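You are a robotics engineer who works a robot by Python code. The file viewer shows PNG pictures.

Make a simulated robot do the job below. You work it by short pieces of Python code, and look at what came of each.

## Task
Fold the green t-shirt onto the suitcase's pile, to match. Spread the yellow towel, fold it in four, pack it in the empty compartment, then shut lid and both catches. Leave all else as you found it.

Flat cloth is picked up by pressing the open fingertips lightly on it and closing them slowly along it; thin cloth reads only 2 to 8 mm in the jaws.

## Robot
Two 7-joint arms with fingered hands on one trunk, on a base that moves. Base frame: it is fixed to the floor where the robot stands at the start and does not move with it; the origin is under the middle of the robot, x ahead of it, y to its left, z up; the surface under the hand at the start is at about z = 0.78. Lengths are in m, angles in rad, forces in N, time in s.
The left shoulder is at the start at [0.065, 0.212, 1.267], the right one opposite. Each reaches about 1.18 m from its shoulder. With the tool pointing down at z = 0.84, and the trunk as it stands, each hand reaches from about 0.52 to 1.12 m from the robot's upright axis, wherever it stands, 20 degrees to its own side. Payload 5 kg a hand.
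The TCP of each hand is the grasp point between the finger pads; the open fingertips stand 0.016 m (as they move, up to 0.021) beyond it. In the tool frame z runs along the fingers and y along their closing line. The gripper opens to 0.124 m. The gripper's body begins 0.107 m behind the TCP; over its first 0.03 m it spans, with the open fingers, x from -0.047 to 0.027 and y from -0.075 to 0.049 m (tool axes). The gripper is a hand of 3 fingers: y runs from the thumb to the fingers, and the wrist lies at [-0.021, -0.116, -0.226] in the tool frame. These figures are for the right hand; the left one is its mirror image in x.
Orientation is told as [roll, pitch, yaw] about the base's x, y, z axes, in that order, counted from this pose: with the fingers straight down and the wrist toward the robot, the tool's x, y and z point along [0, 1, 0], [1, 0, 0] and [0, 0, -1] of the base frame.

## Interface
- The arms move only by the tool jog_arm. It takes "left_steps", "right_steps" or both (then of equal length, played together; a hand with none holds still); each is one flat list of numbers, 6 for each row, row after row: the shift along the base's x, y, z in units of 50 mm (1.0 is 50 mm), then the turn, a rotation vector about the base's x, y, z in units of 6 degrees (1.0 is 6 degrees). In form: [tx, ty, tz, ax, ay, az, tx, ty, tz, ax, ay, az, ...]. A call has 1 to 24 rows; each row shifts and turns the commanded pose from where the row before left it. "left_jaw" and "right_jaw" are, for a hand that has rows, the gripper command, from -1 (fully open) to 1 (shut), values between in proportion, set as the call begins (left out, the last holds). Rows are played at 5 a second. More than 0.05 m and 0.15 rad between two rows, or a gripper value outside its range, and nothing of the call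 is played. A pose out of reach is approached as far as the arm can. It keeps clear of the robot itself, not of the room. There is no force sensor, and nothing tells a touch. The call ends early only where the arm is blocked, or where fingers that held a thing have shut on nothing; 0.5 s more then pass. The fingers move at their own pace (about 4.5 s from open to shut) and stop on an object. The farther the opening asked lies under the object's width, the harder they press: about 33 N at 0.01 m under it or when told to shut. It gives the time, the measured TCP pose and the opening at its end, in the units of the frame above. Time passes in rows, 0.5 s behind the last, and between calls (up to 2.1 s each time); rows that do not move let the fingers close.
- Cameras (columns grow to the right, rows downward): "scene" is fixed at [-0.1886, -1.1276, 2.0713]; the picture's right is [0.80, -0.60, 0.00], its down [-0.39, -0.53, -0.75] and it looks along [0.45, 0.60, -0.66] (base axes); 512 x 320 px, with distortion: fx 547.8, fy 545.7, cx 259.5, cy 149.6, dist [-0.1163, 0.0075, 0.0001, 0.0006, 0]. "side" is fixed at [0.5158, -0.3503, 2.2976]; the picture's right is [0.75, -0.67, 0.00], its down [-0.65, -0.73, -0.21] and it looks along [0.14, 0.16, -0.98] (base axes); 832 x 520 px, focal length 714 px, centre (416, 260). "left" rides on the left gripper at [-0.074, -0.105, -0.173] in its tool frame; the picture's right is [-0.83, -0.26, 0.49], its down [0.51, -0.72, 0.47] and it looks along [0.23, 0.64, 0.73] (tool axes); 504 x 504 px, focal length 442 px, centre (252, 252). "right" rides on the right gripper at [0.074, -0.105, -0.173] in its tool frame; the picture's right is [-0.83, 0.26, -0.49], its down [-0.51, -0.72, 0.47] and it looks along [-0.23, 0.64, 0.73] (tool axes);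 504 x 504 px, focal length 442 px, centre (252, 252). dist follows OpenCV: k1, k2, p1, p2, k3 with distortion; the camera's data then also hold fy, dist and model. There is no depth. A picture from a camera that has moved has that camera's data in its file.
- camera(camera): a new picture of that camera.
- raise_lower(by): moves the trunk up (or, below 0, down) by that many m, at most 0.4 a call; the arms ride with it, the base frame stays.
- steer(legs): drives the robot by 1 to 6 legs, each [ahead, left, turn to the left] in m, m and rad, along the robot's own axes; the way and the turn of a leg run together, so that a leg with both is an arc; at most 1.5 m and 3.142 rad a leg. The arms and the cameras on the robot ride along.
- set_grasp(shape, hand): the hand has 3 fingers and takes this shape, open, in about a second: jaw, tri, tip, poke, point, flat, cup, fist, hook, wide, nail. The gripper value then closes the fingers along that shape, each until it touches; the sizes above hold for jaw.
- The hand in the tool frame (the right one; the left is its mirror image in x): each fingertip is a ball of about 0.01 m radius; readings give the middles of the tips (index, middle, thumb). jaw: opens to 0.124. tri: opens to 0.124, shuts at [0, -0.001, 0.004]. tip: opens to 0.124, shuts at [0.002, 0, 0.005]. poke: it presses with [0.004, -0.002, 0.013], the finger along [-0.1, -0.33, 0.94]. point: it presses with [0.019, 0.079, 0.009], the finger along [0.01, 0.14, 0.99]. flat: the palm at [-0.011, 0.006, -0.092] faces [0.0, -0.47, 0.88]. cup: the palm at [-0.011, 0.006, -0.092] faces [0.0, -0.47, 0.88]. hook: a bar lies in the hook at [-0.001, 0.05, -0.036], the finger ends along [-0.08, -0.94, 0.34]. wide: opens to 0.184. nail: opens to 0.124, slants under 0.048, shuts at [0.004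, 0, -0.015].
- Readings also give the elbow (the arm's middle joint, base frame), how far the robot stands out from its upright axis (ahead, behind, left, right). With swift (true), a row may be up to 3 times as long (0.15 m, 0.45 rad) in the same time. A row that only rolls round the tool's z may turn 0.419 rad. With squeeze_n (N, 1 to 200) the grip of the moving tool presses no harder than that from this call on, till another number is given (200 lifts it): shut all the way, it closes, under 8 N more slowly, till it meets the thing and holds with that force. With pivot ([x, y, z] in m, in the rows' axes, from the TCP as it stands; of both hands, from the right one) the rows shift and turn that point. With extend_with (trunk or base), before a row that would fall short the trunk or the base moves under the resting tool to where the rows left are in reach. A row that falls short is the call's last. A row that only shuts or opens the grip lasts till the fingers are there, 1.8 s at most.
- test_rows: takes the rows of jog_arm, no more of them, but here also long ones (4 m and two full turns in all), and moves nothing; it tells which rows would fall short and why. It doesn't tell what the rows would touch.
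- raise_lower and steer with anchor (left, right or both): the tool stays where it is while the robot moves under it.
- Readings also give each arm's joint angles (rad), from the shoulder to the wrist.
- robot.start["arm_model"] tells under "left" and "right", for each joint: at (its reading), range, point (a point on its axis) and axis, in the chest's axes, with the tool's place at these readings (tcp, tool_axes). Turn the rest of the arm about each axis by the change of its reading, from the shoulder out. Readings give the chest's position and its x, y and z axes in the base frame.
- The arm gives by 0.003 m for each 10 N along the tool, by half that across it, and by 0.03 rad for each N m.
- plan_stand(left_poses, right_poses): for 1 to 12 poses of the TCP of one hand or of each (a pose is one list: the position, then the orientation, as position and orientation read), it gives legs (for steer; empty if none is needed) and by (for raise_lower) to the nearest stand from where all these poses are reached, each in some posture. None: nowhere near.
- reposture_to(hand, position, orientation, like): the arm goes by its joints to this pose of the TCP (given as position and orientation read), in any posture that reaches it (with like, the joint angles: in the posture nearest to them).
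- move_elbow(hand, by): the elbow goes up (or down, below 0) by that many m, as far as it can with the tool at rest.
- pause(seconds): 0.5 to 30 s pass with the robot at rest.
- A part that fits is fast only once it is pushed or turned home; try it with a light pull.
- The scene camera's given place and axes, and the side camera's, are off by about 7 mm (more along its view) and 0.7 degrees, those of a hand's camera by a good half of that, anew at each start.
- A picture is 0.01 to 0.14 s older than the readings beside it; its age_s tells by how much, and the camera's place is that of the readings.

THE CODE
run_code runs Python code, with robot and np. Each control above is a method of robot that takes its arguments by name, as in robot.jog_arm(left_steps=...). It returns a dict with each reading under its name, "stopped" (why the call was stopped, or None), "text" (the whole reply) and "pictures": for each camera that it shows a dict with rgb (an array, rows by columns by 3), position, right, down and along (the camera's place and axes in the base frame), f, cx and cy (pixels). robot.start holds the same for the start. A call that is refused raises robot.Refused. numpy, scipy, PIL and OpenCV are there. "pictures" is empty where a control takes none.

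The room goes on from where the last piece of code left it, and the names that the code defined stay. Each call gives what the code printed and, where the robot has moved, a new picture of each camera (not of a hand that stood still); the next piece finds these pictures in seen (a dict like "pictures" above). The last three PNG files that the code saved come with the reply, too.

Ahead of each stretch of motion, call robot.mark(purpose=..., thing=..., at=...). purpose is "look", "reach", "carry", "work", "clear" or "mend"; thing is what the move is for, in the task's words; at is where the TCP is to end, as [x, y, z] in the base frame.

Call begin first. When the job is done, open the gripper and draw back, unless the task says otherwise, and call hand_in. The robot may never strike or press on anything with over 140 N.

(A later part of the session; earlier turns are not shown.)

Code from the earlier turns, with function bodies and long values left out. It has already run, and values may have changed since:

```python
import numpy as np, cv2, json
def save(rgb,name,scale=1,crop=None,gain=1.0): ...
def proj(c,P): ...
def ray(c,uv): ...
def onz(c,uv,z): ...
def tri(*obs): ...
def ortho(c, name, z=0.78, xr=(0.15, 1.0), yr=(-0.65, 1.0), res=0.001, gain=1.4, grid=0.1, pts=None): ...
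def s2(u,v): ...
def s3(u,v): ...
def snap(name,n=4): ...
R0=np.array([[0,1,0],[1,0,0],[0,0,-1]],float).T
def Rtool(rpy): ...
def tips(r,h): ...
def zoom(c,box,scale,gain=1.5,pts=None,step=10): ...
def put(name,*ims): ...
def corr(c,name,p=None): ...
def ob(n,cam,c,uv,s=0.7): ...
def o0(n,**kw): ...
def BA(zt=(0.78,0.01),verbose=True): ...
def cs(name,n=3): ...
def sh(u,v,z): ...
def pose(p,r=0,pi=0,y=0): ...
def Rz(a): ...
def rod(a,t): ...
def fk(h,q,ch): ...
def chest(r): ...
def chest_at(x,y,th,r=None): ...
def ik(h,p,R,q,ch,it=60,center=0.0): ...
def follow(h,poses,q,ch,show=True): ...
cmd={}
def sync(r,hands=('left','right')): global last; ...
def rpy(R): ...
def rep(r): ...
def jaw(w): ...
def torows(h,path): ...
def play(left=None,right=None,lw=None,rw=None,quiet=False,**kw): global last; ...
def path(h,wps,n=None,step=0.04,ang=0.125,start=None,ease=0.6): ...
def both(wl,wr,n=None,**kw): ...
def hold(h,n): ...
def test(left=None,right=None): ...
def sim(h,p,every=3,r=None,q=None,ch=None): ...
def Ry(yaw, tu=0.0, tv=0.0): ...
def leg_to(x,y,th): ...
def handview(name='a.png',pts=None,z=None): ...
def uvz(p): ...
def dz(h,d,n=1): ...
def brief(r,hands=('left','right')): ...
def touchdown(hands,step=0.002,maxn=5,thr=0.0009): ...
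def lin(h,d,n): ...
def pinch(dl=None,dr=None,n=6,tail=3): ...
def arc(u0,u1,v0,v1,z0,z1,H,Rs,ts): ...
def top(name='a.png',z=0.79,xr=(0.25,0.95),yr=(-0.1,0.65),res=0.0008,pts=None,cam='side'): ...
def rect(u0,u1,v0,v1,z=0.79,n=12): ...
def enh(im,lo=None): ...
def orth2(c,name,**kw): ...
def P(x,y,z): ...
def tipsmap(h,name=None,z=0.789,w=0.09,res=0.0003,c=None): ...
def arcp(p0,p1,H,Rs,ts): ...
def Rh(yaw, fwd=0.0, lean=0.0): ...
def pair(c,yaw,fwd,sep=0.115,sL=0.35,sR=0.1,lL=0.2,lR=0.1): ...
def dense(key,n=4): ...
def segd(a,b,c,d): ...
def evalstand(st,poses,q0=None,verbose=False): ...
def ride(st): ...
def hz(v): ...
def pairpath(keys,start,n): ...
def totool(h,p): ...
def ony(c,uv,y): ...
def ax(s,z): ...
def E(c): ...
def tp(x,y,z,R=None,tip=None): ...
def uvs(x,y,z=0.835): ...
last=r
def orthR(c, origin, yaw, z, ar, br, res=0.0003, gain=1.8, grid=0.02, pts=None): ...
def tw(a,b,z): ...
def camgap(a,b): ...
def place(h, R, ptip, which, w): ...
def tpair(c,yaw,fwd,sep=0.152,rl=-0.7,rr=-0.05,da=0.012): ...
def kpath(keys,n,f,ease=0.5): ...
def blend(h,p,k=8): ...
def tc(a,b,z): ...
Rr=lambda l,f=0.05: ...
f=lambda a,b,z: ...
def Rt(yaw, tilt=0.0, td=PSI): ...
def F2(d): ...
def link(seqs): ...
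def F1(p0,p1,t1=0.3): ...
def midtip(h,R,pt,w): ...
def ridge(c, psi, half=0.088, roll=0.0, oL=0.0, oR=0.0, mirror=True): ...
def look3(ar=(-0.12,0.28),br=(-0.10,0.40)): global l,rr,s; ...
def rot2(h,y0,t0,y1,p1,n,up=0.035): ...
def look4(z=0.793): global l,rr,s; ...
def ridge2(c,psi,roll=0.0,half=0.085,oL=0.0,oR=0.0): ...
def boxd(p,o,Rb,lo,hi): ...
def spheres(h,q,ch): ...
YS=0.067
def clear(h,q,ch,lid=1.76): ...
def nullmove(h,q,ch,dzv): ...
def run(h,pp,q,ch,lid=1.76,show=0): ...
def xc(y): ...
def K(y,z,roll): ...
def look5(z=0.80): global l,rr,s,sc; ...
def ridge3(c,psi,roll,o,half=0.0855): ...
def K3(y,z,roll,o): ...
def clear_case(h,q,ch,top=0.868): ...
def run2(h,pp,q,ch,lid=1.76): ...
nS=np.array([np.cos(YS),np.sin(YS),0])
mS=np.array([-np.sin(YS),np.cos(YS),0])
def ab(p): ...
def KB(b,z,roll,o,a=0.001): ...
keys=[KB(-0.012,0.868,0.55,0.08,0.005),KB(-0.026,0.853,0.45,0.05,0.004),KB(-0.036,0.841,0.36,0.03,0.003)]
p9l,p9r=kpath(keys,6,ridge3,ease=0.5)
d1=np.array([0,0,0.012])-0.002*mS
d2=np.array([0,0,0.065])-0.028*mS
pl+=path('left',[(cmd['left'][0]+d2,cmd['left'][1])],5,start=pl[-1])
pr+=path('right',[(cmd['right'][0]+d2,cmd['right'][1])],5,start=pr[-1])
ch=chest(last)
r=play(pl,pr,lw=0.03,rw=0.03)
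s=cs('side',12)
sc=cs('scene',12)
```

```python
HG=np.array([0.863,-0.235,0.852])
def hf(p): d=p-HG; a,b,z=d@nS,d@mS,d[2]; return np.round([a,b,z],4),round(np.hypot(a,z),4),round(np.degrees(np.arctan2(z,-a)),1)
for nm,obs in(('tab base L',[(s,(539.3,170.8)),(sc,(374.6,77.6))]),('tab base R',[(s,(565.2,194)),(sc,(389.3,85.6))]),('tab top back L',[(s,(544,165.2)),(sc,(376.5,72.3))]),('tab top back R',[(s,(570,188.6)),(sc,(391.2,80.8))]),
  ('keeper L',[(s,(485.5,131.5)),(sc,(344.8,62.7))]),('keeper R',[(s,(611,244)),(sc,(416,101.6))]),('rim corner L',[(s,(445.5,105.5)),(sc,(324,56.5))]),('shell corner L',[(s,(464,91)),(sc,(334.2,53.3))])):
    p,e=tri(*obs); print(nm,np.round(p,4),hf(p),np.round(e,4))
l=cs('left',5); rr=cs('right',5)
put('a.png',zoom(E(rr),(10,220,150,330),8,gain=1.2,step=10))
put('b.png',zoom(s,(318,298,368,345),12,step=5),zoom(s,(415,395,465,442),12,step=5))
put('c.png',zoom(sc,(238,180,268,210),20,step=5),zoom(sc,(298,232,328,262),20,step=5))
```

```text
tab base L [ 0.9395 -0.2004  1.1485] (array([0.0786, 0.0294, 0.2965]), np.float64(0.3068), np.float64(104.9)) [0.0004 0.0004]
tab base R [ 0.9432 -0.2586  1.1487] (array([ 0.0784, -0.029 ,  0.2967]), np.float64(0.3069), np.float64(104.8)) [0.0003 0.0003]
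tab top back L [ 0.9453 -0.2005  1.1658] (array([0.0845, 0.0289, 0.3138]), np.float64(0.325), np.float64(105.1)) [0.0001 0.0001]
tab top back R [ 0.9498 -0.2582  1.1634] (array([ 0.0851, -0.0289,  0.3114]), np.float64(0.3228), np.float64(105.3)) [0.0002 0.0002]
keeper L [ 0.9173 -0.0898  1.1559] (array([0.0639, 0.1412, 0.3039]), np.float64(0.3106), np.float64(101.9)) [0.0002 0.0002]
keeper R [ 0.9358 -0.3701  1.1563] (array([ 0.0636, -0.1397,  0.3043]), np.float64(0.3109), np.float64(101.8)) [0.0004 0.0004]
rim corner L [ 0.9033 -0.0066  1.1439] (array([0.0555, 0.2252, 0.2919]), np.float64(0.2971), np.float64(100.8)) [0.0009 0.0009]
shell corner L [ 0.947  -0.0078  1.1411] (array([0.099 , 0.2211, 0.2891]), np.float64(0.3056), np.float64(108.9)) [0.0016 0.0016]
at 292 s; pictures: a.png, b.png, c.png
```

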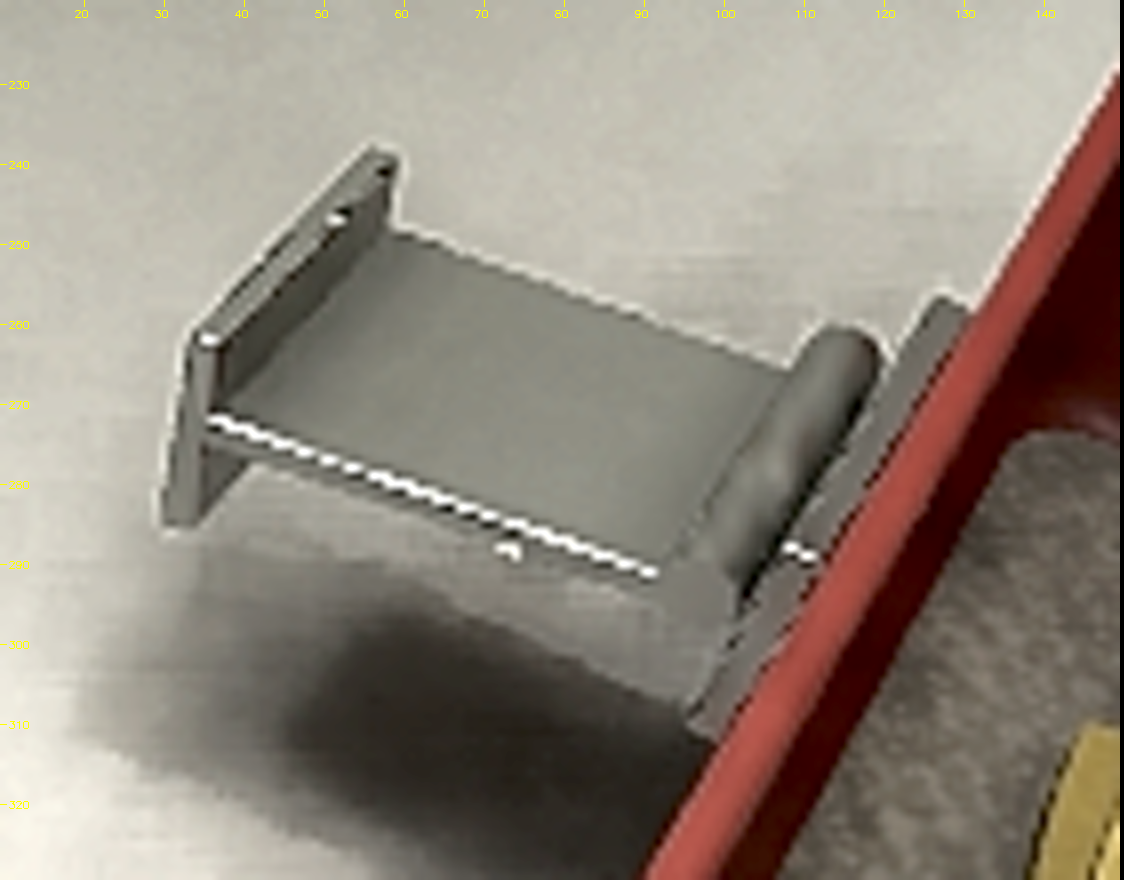

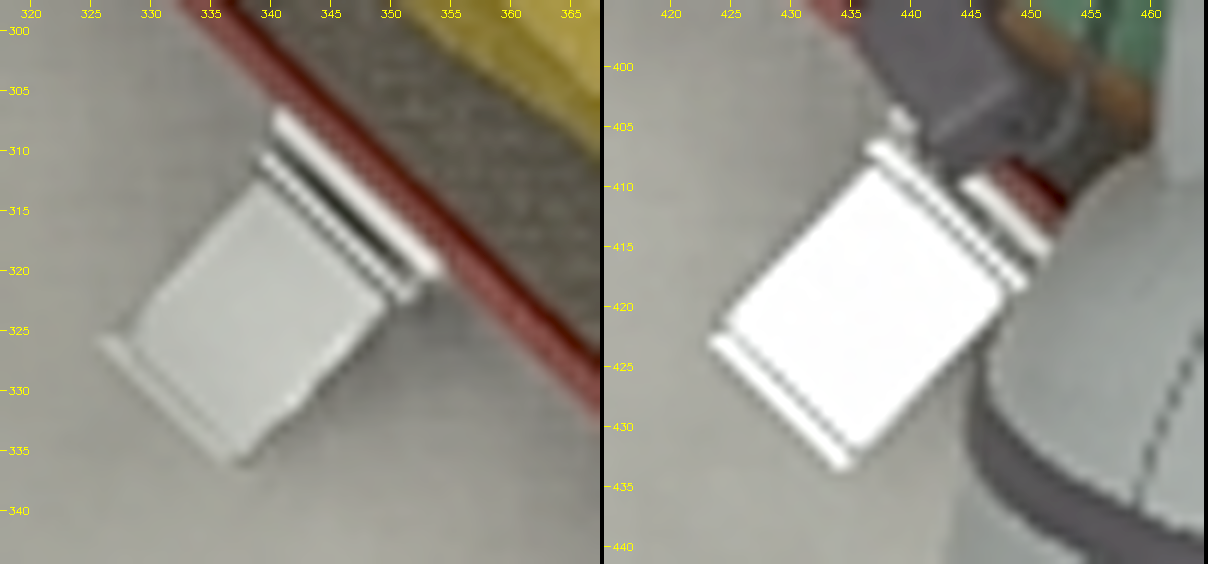

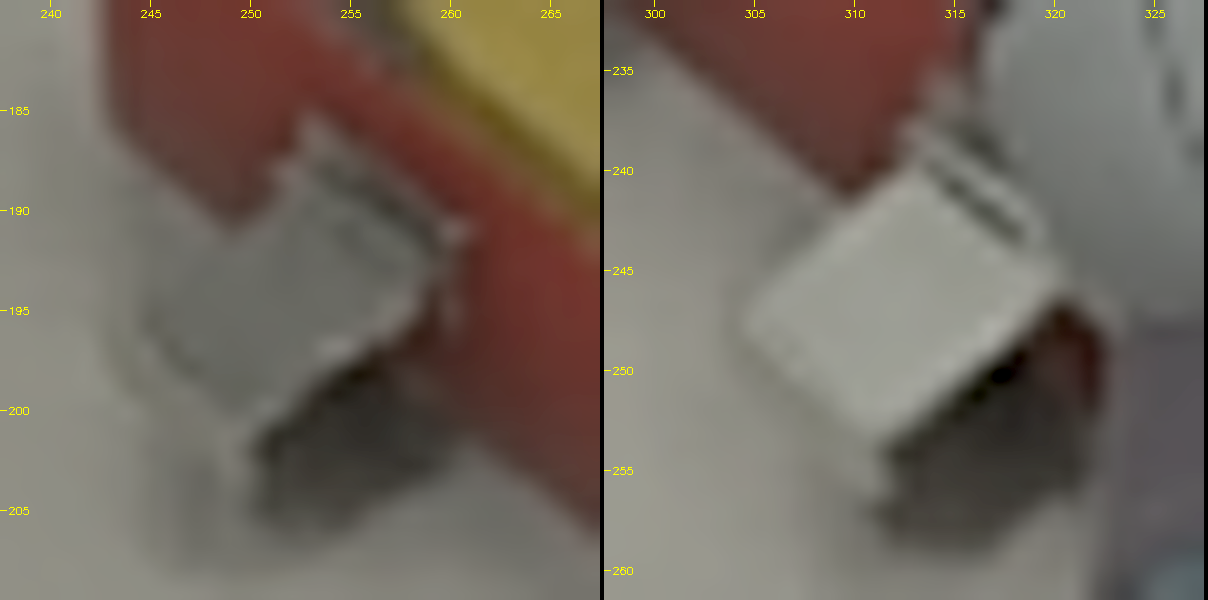

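```python
def h3(p): d=p-HG; return np.round([d@nS,d@mS,p[2]],4)
for nm,obs in(('hook top right-end',[(rr,(35.5,262)),(s,(336.8,335.6)),(sc,(249,200.5))]),('hook top left-end',[(rr,(57.5,238.5)),(s,(326.3,325.8))]),('lip bottom right-end',[(rr,(31.5,285)),(sc,(249.3,204))]),
   ('barrel right-end',[(rr,(97,292)),(s,(351.3,322))]),('barrel left-end',[(rr,(115.5,264)),(s,(339.7,310.4))])):
    p,e=tri(*obs); print(nm,np.round(p,4),h3(p),np.round(e,4))
# points of the right-hand end face of the left catch, on the plane b=const
def onb(c,uv,b): o,d=ray(c,uv); return o+d*(b-(o-HG)@mS)/(d@mS)
for b in (0.124,0.126):
    print(b,[h3(onb(rr,u,b))[[0,2]].tolist() for u in((33.7,261.5),(37,262.5),(29.8,284.5),(34.3,285.3),(36,272),(91,291),(97,292))])
for u in((423.5,422.8),(434.7,433.2),(437,406.5),(449,418)): print(u,h3(onz(s,u,0.822)))
print('wall',[np.round(onz(s,u,0.785),3) for u in((292,2),(350,50),(436,122))],[np.round(onz(sc,u,0.785),3) for u in((190,43),(250,80),(306,114))])
put('a.png',zoom(s,(360,330,430,400),10,step=10),zoom(sc,(262,198,308,240),16,step=5))
```

```text
hook top right-end [ 0.4975 -0.1376  0.828 ] [-0.3581  0.1216  0.828 ] [0.0046 0.0043 0.0015]
hook top left-end [ 0.4944 -0.1067  0.8285] [-0.3592  0.1527  0.8285] [0.004 0.004]
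lip bottom right-end [ 0.4976 -0.1414  0.8132] [-0.3583  0.1179  0.8132] [0.0008 0.0008]
barrel right-end [ 0.538  -0.1345  0.8286] [-0.3175  0.122   0.8286] [0.0036 0.0036]
barrel left-end [ 0.5359 -0.1005  0.8295] [-0.3173  0.1561  0.8295] [0.0036 0.0036]
0.124 [[-0.3645, 0.8248], [-0.3625, 0.8254], [-0.3611, 0.8058], [-0.3583, 0.807], [-0.3607, 0.8179], [-0.3248, 0.8248], [-0.3212, 0.8264]]
0.126 [[-0.365, 0.8231], [-0.363, 0.8236], [-0.3615, 0.8039], [-0.3588, 0.805], [-0.3612, 0.8161], [-0.325, 0.823], [-0.3213, 0.8246]]
(423.5, 422.8) [-0.3561 -0.1253  0.822 ]
(434.7, 433.2) [-0.3551 -0.1555  0.822 ]
(437, 406.5) [-0.314  -0.1225  0.822 ]
(449, 418) [-0.3136 -0.1556  0.822 ]
wall [array([0.932, 0.532, 0.785]), array([0.952, 0.349, 0.785]), array([0.981, 0.086, 0.785])] [array([0.905, 0.901, 0.785]), array([0.943, 0.471, 0.785]), array([0.976, 0.142, 0.785])]
at 292 s; pictures: a.png
```

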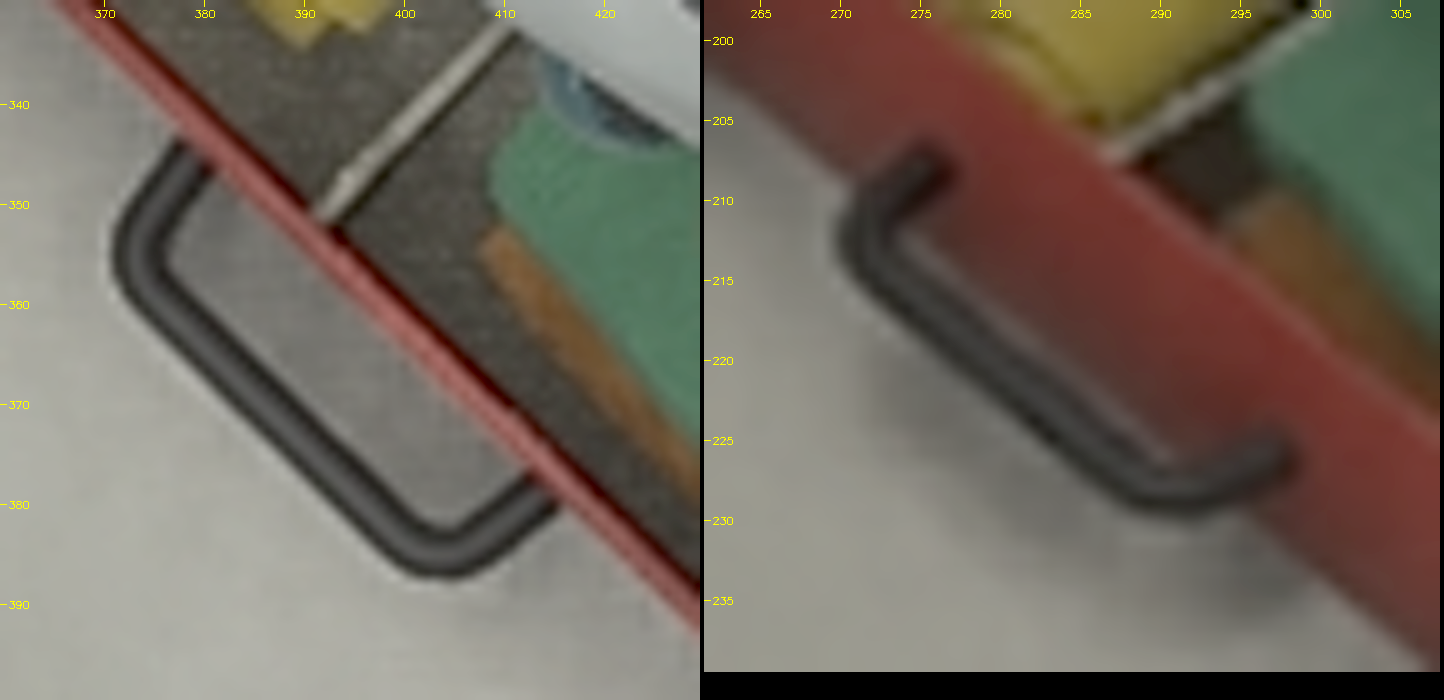

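```python
Z=np.array([0,0,1.])
def lidf(th): return -np.cos(th)*nS+np.sin(th)*Z, np.sin(th)*nS+np.cos(th)*Z
def lidpose(th,fwd,u,w,W,b=0.003):
    # thumb tip's centre at (u,w) of the lid's frame
    U_,W_=lidf(th); R=Rh(YS,fwd)@R0
    return place('right',R,HG+u*U_+w*W_+b*mS,2,W),R
TH0=np.radians(100.3)
arc=[lidpose(np.radians(t),float(np.clip(np.radians(90-t),0.0,1.08)),0.3165,0.009,0.014 if t>33 else 0.038) for t in np.linspace(100.3,0,26)]
pre=lidpose(TH0,0.03,0.352,0.004,0.016)
def H(a,b,z): p=HG+a*nS+b*mS; p[2]=z; return p
wr=[(P(0.615,-0.27,0.98),Rh(1.15,0.2)@R0),(P(0.68,-0.29,1.12),Rh(0.55,0.2)@R0),(P(0.83,-0.25,1.225),Rh(0.12,0.1)@R0),pre]
RcL=Rh(YS-0.3,0.55)@R0; TIPL=np.array([-0.019,0.080,-0.001]); TIPR=np.array([0.019,0.080,-0.001])
parkL=(H(-0.385,0.175,0.86)-RcL@TIPL,RcL)
wl=[(P(0.755,-0.10,0.975),Rh(-1.3,-0.1)@R0),(P(0.62,0.0,0.985),Rh(-0.85,0.15)@R0),(P(0.48,0.0,0.9),Rh(-0.4,0.45)@R0),parkL]
pl,pr=both(wl,wr); print(len(pl),camgap(pl,pr),parkL[0])
ch=chest(last)
ql,*o=run('left',pl,np.array(last['left_joint angles']),ch,show=6); print(o)
qr,*o=run('right',pr,np.array(last['right_joint angles']),ch,show=6); print(o)
qe,*o=run('right',arc,qr,ch,lid=3.0,show=5); print(o, camgap([parkL]*len(arc),arc).min())
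test(pl[::2]+[pl[-1]]*9,pr[::2]+arc[::3])
```

```text
21 [0.06  0.068 0.078 0.091 0.107 0.123 0.139 0.16  0.186 0.214 0.239 0.275 0.327 0.386 0.44  0.479 0.514 0.545 0.572 0.597 0.62 ] [ 0.4057 -0.0521  0.8173]
    l [ 0.79  -0.185  0.92 ] [ 1.84  0.33 -1.52  1.32  1.6  -1.24 -0.63] elb [0.5  0.18 1.19] wr [ 0.8  -0.14  1.17] [0.14  0.055 0.255 0.199]
    l [ 0.734 -0.072  0.979] [ 1.79  0.72 -1.4   1.69  1.63 -1.06 -0.4 ] elb [0.4  0.34 1.19] wr [0.71 0.03 1.21] [0.07  0.119 0.4   0.268]
    l [0.538 0.    0.948] [ 1.42  1.29 -1.34  2.44  0.57 -0.66  0.79] elb [0.15 0.48 1.18] wr [0.4  0.12 1.13] [0.28  0.322 0.548 0.238]
    l [ 0.424 -0.032  0.842] [ 0.81  1.2  -1.4   2.48 -0.72 -0.94  1.59] elb [0.09 0.46 1.08] wr [0.23 0.06 0.95] [0.467 0.421 0.587 0.105]
    l [ 0.406 -0.052  0.817] [ 0.74  1.11 -1.45  2.48 -0.83 -1.08  1.57] elb [0.09 0.44 1.04] wr [0.2  0.02 0.93] [0.507 0.448 0.582 0.089]
[array([0.07 , 0.055, 0.255, 0.089]), np.float64(0.03), np.float64(0.0322)]
    r [ 0.619 -0.208  0.912] [ 0.94  0.69 -0.55  1.92  1.61 -1.22 -0.79] elb [ 0.33 -0.67  0.95] wr [ 0.65 -0.39  1.08] [0.502 0.203 0.1   0.138]
    r [ 0.616 -0.273  0.989] [ 0.95  0.87 -0.47  2.21  1.25 -1.19 -0.12] elb [ 0.31 -0.74  1.  ] wr [ 0.56 -0.42  1.19] [0.524 0.258 0.149 0.224]
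    r [ 0.738 -0.277  1.181] [ 1.45  0.66 -0.56  2.08  0.85 -1.71  0.61] elb [ 0.46 -0.65  1.09] wr [ 0.61 -0.35  1.39] [0.511 0.198 0.12  0.254]
    r [ 0.908 -0.234  1.216] [ 1.72  0.4  -0.72  1.49  0.66 -1.72  0.63] elb [ 0.54 -0.53  1.17] wr [ 0.78 -0.27  1.44] [0.438 0.145 0.078 0.314]
    r [ 0.947 -0.226  1.202] [ 1.75  0.35 -0.74  1.34  0.64 -1.66  0.59] elb [ 0.55 -0.5   1.18] wr [ 0.83 -0.26  1.42] [0.43  0.136 0.083 0.324]
[array([0.43 , 0.136, 0.078, 0.138]), np.float64(0.21), np.float64(0.0)]
    r [ 0.945 -0.226  1.165] [ 1.71  0.36 -0.75  1.35  0.64 -1.65  0.6 ] elb [ 0.55 -0.51  1.16] wr [ 0.83 -0.26  1.39] [0.422 0.37  0.082 0.305]
    r [ 0.834 -0.234  1.172] [ 1.57  0.51 -0.73  1.83  0.58 -1.73  0.78] elb [ 0.51 -0.58  1.11] wr [ 0.68 -0.27  1.37] [0.416 0.392 0.103 0.257]
    r [ 0.727 -0.241  1.143] [ 1.35  0.66 -0.78  2.3   0.24 -1.65  0.98] elb [ 0.44 -0.65  1.05] wr [ 0.52 -0.28  1.28] [0.443 0.397 0.191 0.214]
    r [ 0.635 -0.247  1.078] [ 1.35  0.86 -1.31  2.48 -0.41 -1.58  1.4 ] elb [ 0.4  -0.71  1.07] wr [ 0.41 -0.28  1.13] [0.491 0.381 0.261 0.231]
    r [ 0.58  -0.251  0.996] [ 1.53  0.85 -1.95  2.47 -0.9  -1.8   1.71] elb [ 0.42 -0.71  1.1 ] wr [ 0.33 -0.29  1.  ] [0.545 0.393 0.269 0.155]
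    r [ 0.558 -0.252  0.888] [ 1.39  0.79 -2.04  2.29 -1.06 -1.83  1.83] elb [ 0.4  -0.69  1.05] wr [ 0.31 -0.29  0.89] [0.591 0.372 0.282 0.049]
[array([0.416, 0.37 , 0.081, 0.049]), np.float64(0.03), np.float64(0.0202)] 0.092
left hand would fall short: row 8, 9, 10, 11, 12, 13, 14, 15, 16, 17, 18, 19, 20 (row 8: joint 4 at its end (1 is at the shoulder); short by 0.024 m and 0.07 rad; the last pose is in reach with the trunk moved by 0.05 m; with extend_with the robot looks for a place from which the rows are in reach)
right hand would fall short: row 17, 18, 19 (row 17: joint 4 at its end (1 is at the shoulder); short by 0.019 m and 0.052 rad; another posture of the arm reaches the last pose; with extend_with the robot looks for a place from which the rows are in reach)
left fingertips at the last pose, as now bent (base frame): [[0.427, -0.066, 0.827], [0.432, -0.042, 0.828], [0.386, -0.047, 0.802]]
right fingertips at the last pose, as now bent (base frame): [[0.575, -0.242, 0.93], [0.575, -0.266, 0.929], [0.55, -0.251, 0.885]]
at 292 s; pictures: scene, side
```

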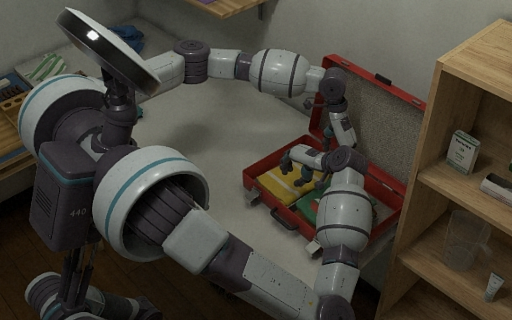

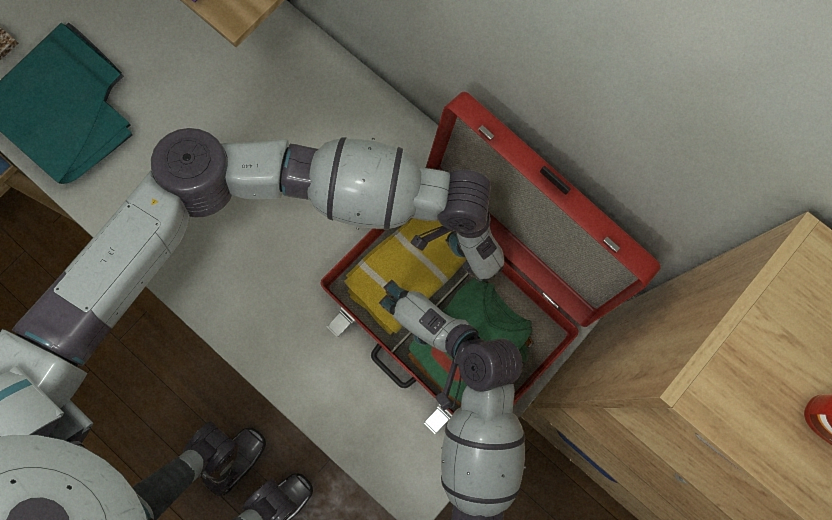

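```python
RcR=Rh(YS+0.3,0.55)@R0
def catchp(h,a,z,fwd=0.55,toe=0.3,db=0.0):
    sg=1 if h=='left' else -1; R=Rh(YS-sg*toe,fwd)@R0
    return H(a,sg*0.139+db,z)-R@(TIPL if h=='left' else TIPR),R
cl=[catchp('left',*x) for x in((-0.385,0.84),(-0.38,0.8),(-0.36,0.8),(-0.345,0.84),(-0.325,0.86))]
cr=[catchp('right',*x) for x in((-0.385,0.88),(-0.38,0.8),(-0.36,0.8),(-0.345,0.84),(-0.325,0.86))]
print(camgap(cl,cr))
for st in ([-0.08,-0.2,0.09],[-0.12,-0.2,0.09],[-0.15,-0.2,0.09],[-0.12,-0.26,0.09],[-0.15,-0.26,0.15],[-0.18,-0.24,0.15]):
    ch2=chest_at(*st,r=last)
    q1,*o1=run('right',[pre]*2+arc,qr,ch2,lid=3.0); q2,*o2=run('right',cr,q1,ch2,lid=3.0); q3,*o3=run('left',cl,ql,ch2,lid=3.0)
    print(st,o1,np.round(ik('right',*pre,qr,ch2)[0],2),np.round(q1,2)); print('      ',o2[1:],np.round(q2,2),o3[1:],np.round(q3,2))
```

```text
[0.277 0.275 0.275 0.275 0.275]
[-0.08, -0.2, 0.09] [array([0.416, 0.37 , 0.119, 0.049]), np.float64(0.16), np.float64(0.0)] [ 1.87  0.24 -0.76  0.94  0.63 -1.47  0.44] [ 0.69  0.77 -1.05  2.17 -1.15 -1.17  1.62]
       [np.float64(0.12), np.float64(0.0001)] [ 0.63  1.4  -1.    2.27 -0.66 -0.65  1.82] [np.float64(0.15), np.float64(0.0002)] [ 0.98  0.93 -1.35  2.31 -0.44 -1.03  1.41]
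[-0.12, -0.2, 0.09] [array([0.416, 0.37 , 0.139, 0.049]), np.float64(0.25), np.float64(0.0001)] [ 1.95  0.16 -0.76  0.68  0.63 -1.35  0.35] [ 0.7   0.73 -0.98  2.1  -1.12 -1.09  1.62]
       [np.float64(0.18), np.float64(0.0001)] [ 0.65  1.34 -0.93  2.21 -0.55 -0.58  1.71] [np.float64(0.21), np.float64(0.0)] [ 1.04  0.9  -1.34  2.24 -0.38 -0.99  1.4 ]
[-0.15, -0.2, 0.09] [array([0.416, 0.37 , 0.151, 0.049]), np.float64(0.28), np.float64(0.0002)] [ 2.07  0.03 -0.75  0.31  0.65 -1.2   0.22] [ 0.71  0.7  -0.93  2.05 -1.09 -1.03  1.61]
       [np.float64(0.23), np.float64(0.0001)] [ 0.68  1.3  -0.9   2.15 -0.46 -0.54  1.63] [np.float64(0.26), np.float64(0.0001)] [ 1.08  0.87 -1.33  2.18 -0.34 -0.96  1.39]
[-0.12, -0.26, 0.09] [array([0.416, 0.37 , 0.131, 0.047]), np.float64(0.3), np.float64(0.0001)] [ 1.98  0.05 -0.78  0.57  0.61 -1.32  0.38] [ 0.86  0.65 -1.17  2.06 -1.09 -1.23  1.6 ]
       [np.float64(0.14), np.float64(0.0001)] [ 0.86  1.25 -1.15  2.24 -0.48 -0.71  1.62] [np.float64(0.21), np.float64(0.0)] [ 1.05  1.03 -1.33  2.24 -0.39 -0.88  1.47]
[-0.15, -0.26, 0.15] [array([0.416, 0.37 , 0.14 , 0.049]), np.float64(0.31), np.float64(0.0001)] [ 2.06  0.04 -0.76  0.34  0.61 -1.22  0.29] [ 0.83  0.68 -1.09  2.03 -1.07 -1.2   1.61]
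       [np.float64(0.17), np.float64(0.0002)] [ 0.8   1.27 -1.06  2.2  -0.47 -0.69  1.65] [np.float64(0.28), np.float64(0.0001)] [ 1.12  0.94 -1.35  2.16 -0.31 -0.83  1.4 ]
[-0.18, -0.24, 0.15] [array([0.416, 0.365, 0.151, 0.049]), np.float64(0.2), np.float64(0.0209)] [ 2.05  0.07 -0.81  0.34  0.65 -1.19  0.28] [ 0.96  0.75 -1.19  1.99 -1.01 -1.23  1.7 ]
       [np.float64(0.23), np.float64(0.0001)] [ 0.97  1.3  -1.21  2.14 -0.48 -0.64  1.72] [np.float64(0.33), np.float64(0.0)] [ 1.15  0.86 -1.34  2.1  -0.27 -0.84  1.37]
at 292 s; pictures: none, as the robot has not moved
```

```python
Rpre=pre[1]
wr=[(P(0.615,-0.27,0.98),Rh(1.15,0.2)@R0),(P(0.68,-0.29,1.12),Rh(0.55,0.2)@R0),(P(0.80,-0.255,1.215),Rh(0.14,0.1)@R0),(P(0.885,-0.233,1.228),Rh(YS,0.05)@R0)]
wl=[(P(0.755,-0.10,0.975),Rh(-1.3,-0.1)@R0),(P(0.64,-0.01,0.975),Rh(-0.8,0.15)@R0),(P(0.53,-0.005,0.905),RcL)]
pl,pr=both(wl,wr); print(len(pl),camgap(pl,pr).min())
ch=chest(last)
ql,*o=run('left',pl,np.array(last['left_joint angles']),ch); print(o)
qr,*o=run('right',pr,np.array(last['right_joint angles']),ch); print(o)
robot.mark(purpose='reach',thing='suitcase lid',at=[float(v) for v in arc[0][0]])
r=play(pl,pr,rw=0.016)
old=cmd['right']
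r=robot.steer(legs=[[-0.12,0,0]],anchor='right'); sync(r); rep(r); print(np.round(cmd['right'][0]-old[0],4))
s=cs('side',6); sc=cs('scene',6); rr=cs('right',4)
put('a.png',orthR(s,HG-0.16*nS,YS,0.83,(-0.22,0.2),(-0.28,0.28),res=0.0006,grid=0.05))
put('b.png',zoom(E(rr),(0,0,504,504),2,gain=1.1,step=20))
```

```text
19 0.059
[array([0.072, 0.056, 0.255, 0.182]), np.float64(0.03), np.float64(0.007)]
[array([0.437, 0.158, 0.083, 0.138]), np.float64(0.18), np.float64(0.0)]
t 296.6 stopped None base [0.01, -0.1999, 0.09] chest z 1.2746
  left [0.5299, -0.0047, 0.9053] [-0.004, -0.55, -0.234] w 0.0325 d [-0.0001  0.0003  0.0003] tipz [0.9142 0.9147 0.8892] elb [0.13 0.46 1.1 ] q [ 1.    1.2  -1.23  2.5  -0.29 -0.96  1.41]
  right [0.8854, -0.2323, 1.2276] [-0.004, -0.045, 0.063] w 0.0164 d [ 0.0004  0.0007 -0.0004] tipz [1.223  1.2239 1.2228] elb [ 0.55 -0.53  1.17] q [ 1.72  0.4  -0.7   1.55  0.65 -1.79  0.66]
t 299.7 stopped None base [-0.1097, -0.2099, 0.094] chest z 1.2751
  left [0.4124, -0.0159, 0.9055] [-0.004, -0.55, -0.234] w 0.0325 d [0. 0. 0.] tipz [0.9144 0.9149 0.8894] elb [0.01 0.45 1.1 ] q [ 1.    1.2  -1.23  2.5  -0.29 -0.96  1.41]
  right [0.887, -0.2322, 1.2275] [-0.003, -0.047, 0.066] w 0.0164 d [0. 0. 0.] tipz [1.2229 1.2238 1.2226] elb [ 0.45 -0.47  1.22] q [ 1.84  0.27 -0.73  1.1   0.61 -1.56  0.49]
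[ 0.002   0.0008 -0.0005]
at 300 s; pictures: scene, right, left, side, a.png, b.png
```

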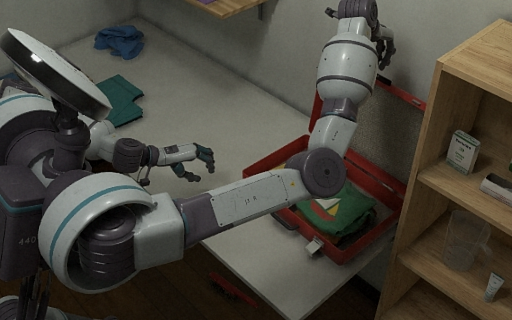

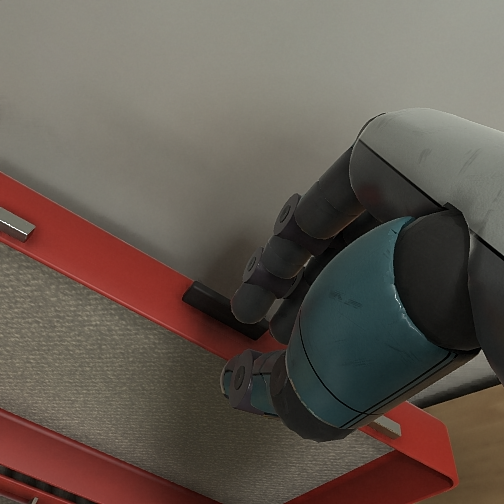

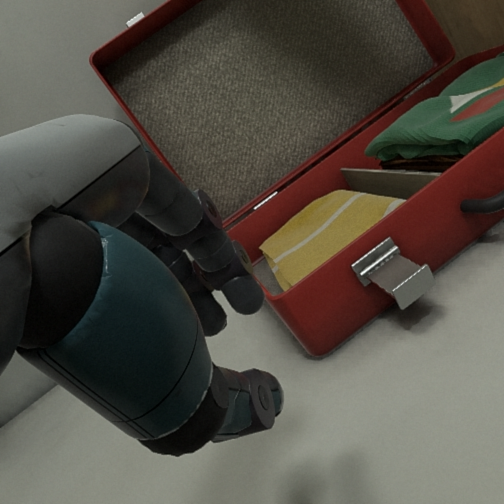

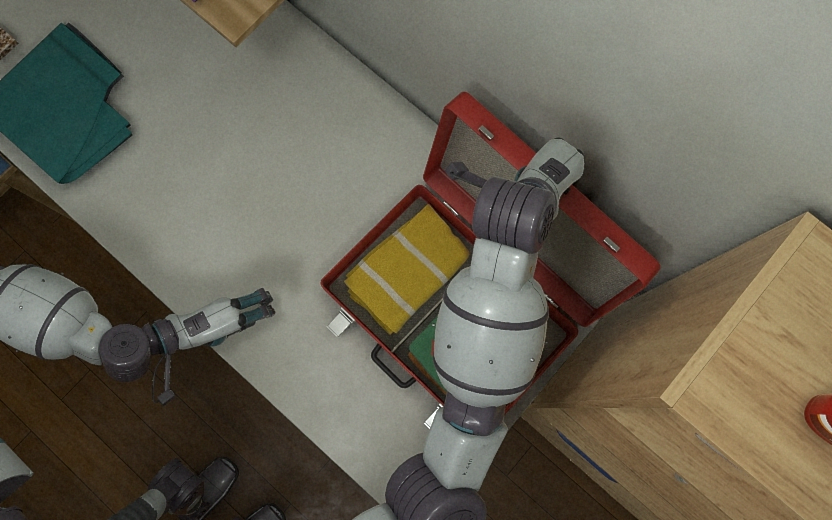

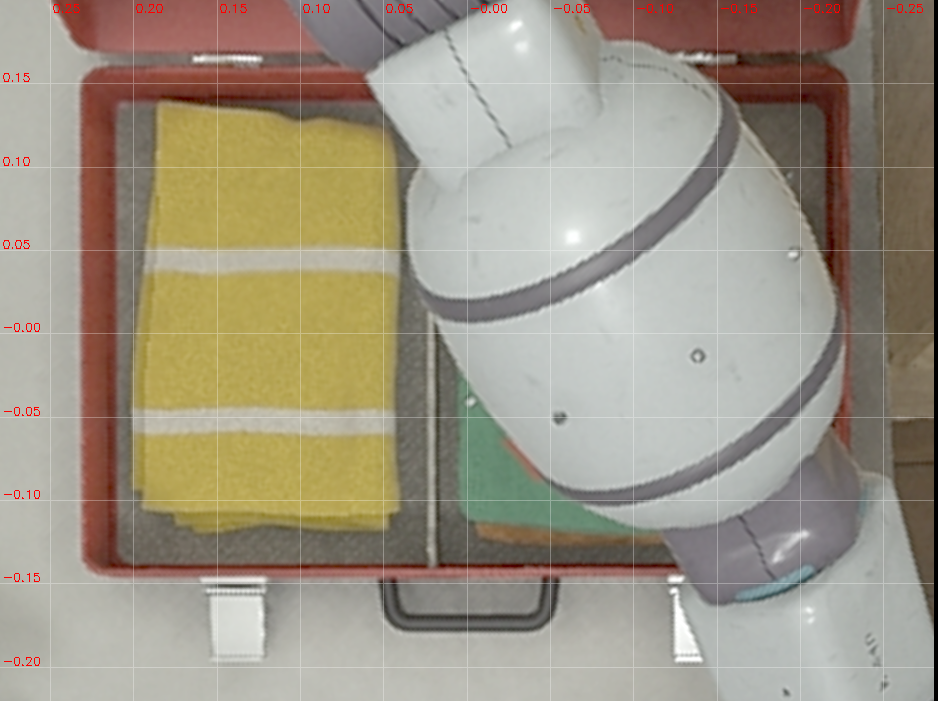

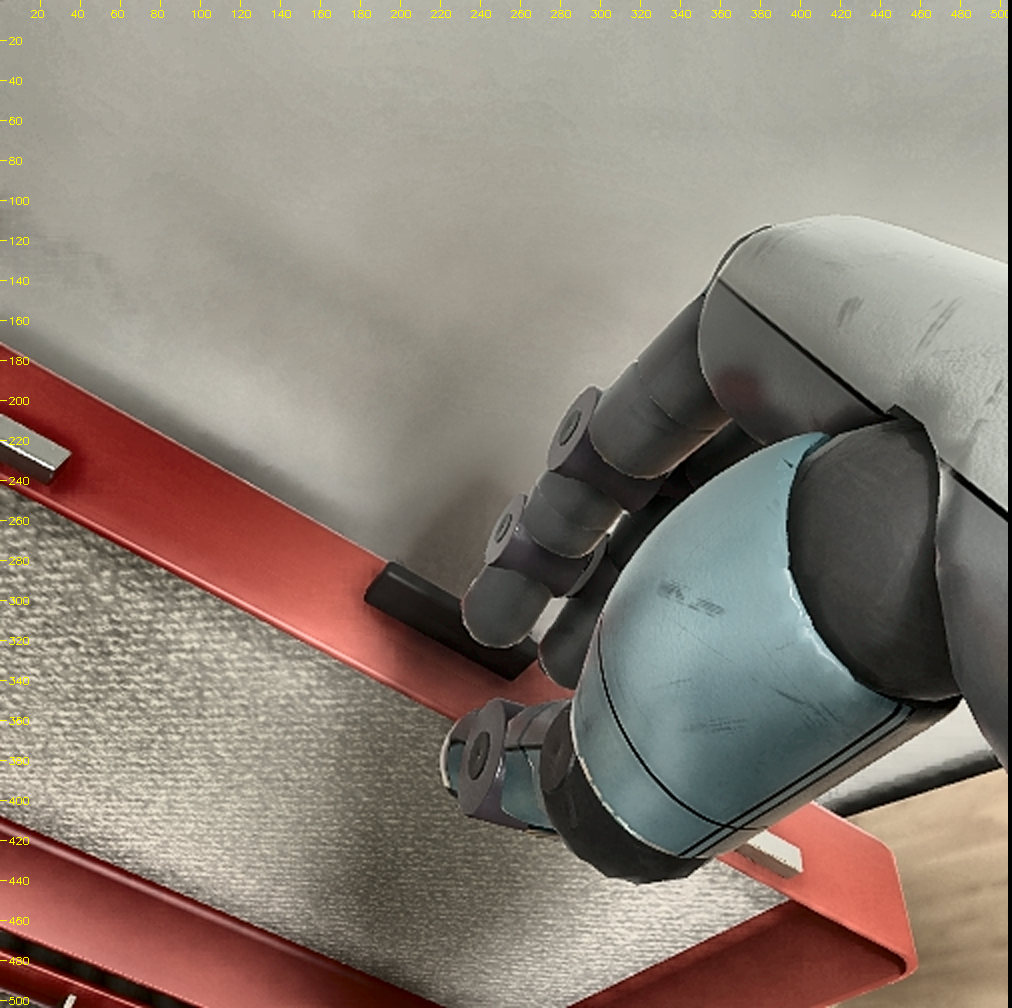

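```python
TB=np.array([[0.9395,-0.2004,1.1485],[0.9432,-0.2586,1.1487],[0.9453,-0.2005,1.1658],[0.9498,-0.2582,1.1634]])
print(proj(rr,TB))
put('a.png',zoom(E(rr),(165,265,285,360),8,gain=1.0,step=10,pts=TB))
for u,z in(((182,299),1.1485),((256.5,340),1.1487)): print(np.round(onz(rr,u,z),4))
l=cs('left',5)
put('b.png',zoom(E(l),(330,220,450,340),8,gain=1.2,step=10))
```

```text
[[183.1953 296.0431]
 [255.1255 336.2605]
 [197.3841 278.1376]
 [268.3076 320.449 ]]
[ 0.937  -0.2006  1.1485]
[ 0.9412 -0.2605  1.1487]
at 300 s; pictures: a.png, b.png
```

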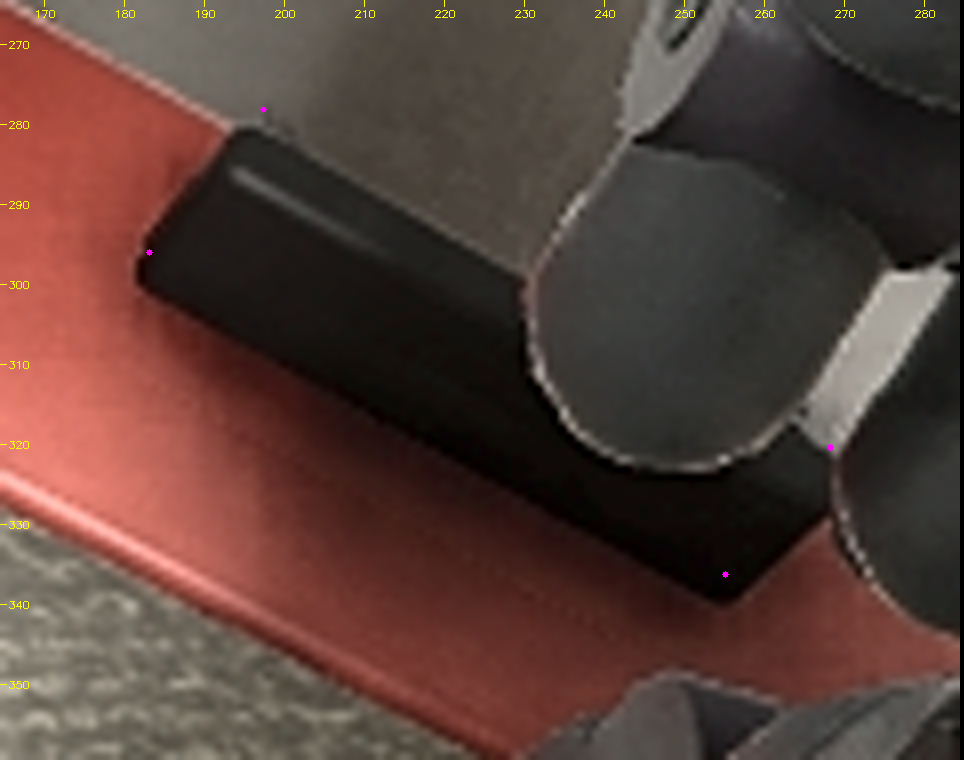

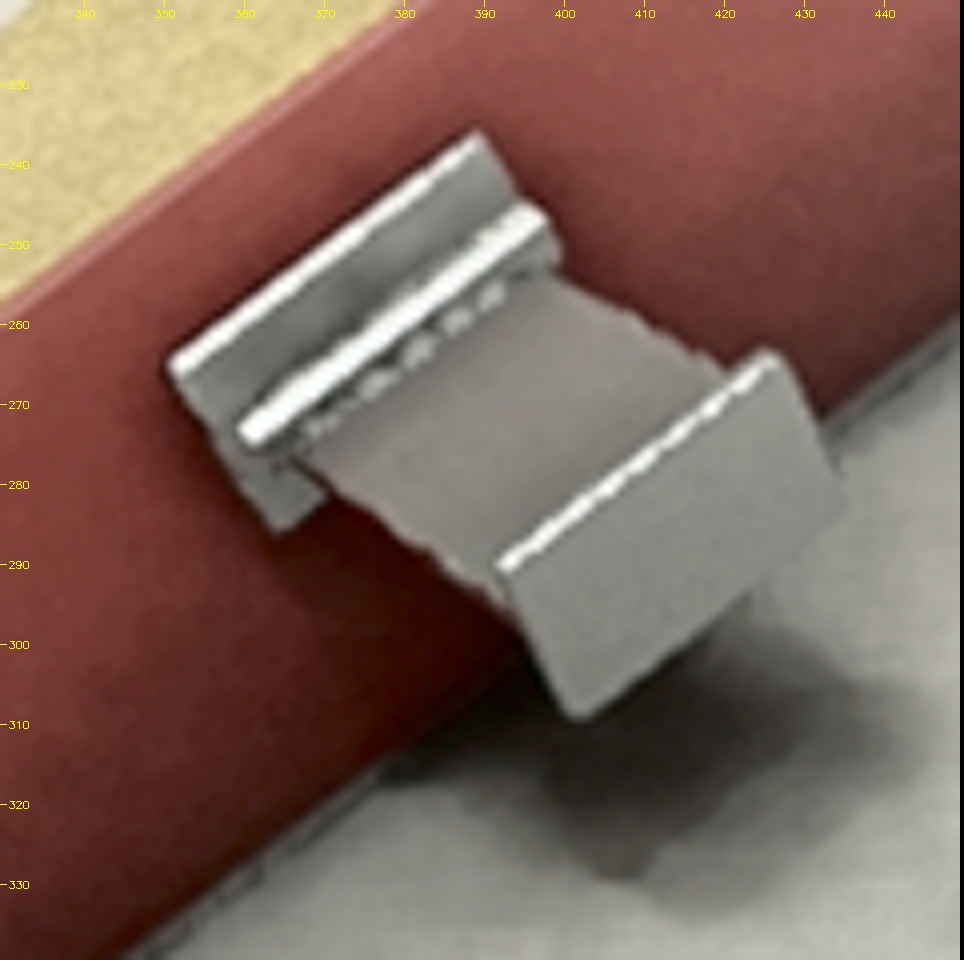

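```python
WC=0.0164
p_a=lidpose(TH0,0.02,0.35,0.0055,WC); p_b=lidpose(TH0,0.0,0.3165,0.0055,WC)
pr=path('right',[p_a,p_b],8)
print(run('right',pr,np.array(last['right_joint angles']),chest(last))[1:])
f0=np.array(last['right_fingertips'])
r=play(right=pr); brief(r,['right']); print(np.round((np.array(r['right_fingertips'])-f0)*1000,1).tolist())
def inlid(p,th): U_,W_=lidf(th); d=np.atleast_2d(p)-HG; return np.round(np.c_[d@U_,d@W_,d@mS],4)
print(inlid(tips(r,'right'),TH0))
rr=cs('right',4); sc=cs('scene',6)
put('a.png',zoom(E(rr),(150,240,330,420),5,gain=1.0,step=10,pts=TB),zoom(sc,(350,30,420,100),12,step=10))
```

```text
(array([0.422, 0.1  , 0.134, 0.371]), np.float64(0.47), np.float64(0.0002))
t 301.7 stopped None base [-0.1098, -0.2099, 0.094] chest z 1.2751
  left [0.4116, -0.0161, 0.9062] [-0.004, -0.55, -0.234] w 0.0325 d [-0.0008 -0.0002  0.0007] tipz [0.9151 0.9156 0.8901] elb [0.01 0.45 1.1 ] q [ 1.    1.2  -1.23  2.5  -0.29 -0.96  1.41]
  right [0.9421, -0.2264, 1.1678] [0.001, -0.001, 0.066] w 0.0164 d [-0.0007  0.0002  0.0019] tipz [1.1624 1.1632 1.165 ] elb [ 0.45 -0.42  1.23] q [ 1.87  0.17 -0.73  0.78  0.59 -1.4   0.39]
r cmdz 1.1659 d [-0.7  0.2  1.9] ori [ 1. -1. -1.] tips [5.4 4.6 2.8]
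[[0.0, 0.0, 0.0], [0.0, 0.0, 0.0], [-0.5, 1.5, -1.2]]
[[ 0.3228  0.0403  0.0124]
 [ 0.3236  0.0402 -0.0121]
 [ 0.3191  0.0053  0.0036]]
at 302 s; pictures: scene, right, side, a.png
```

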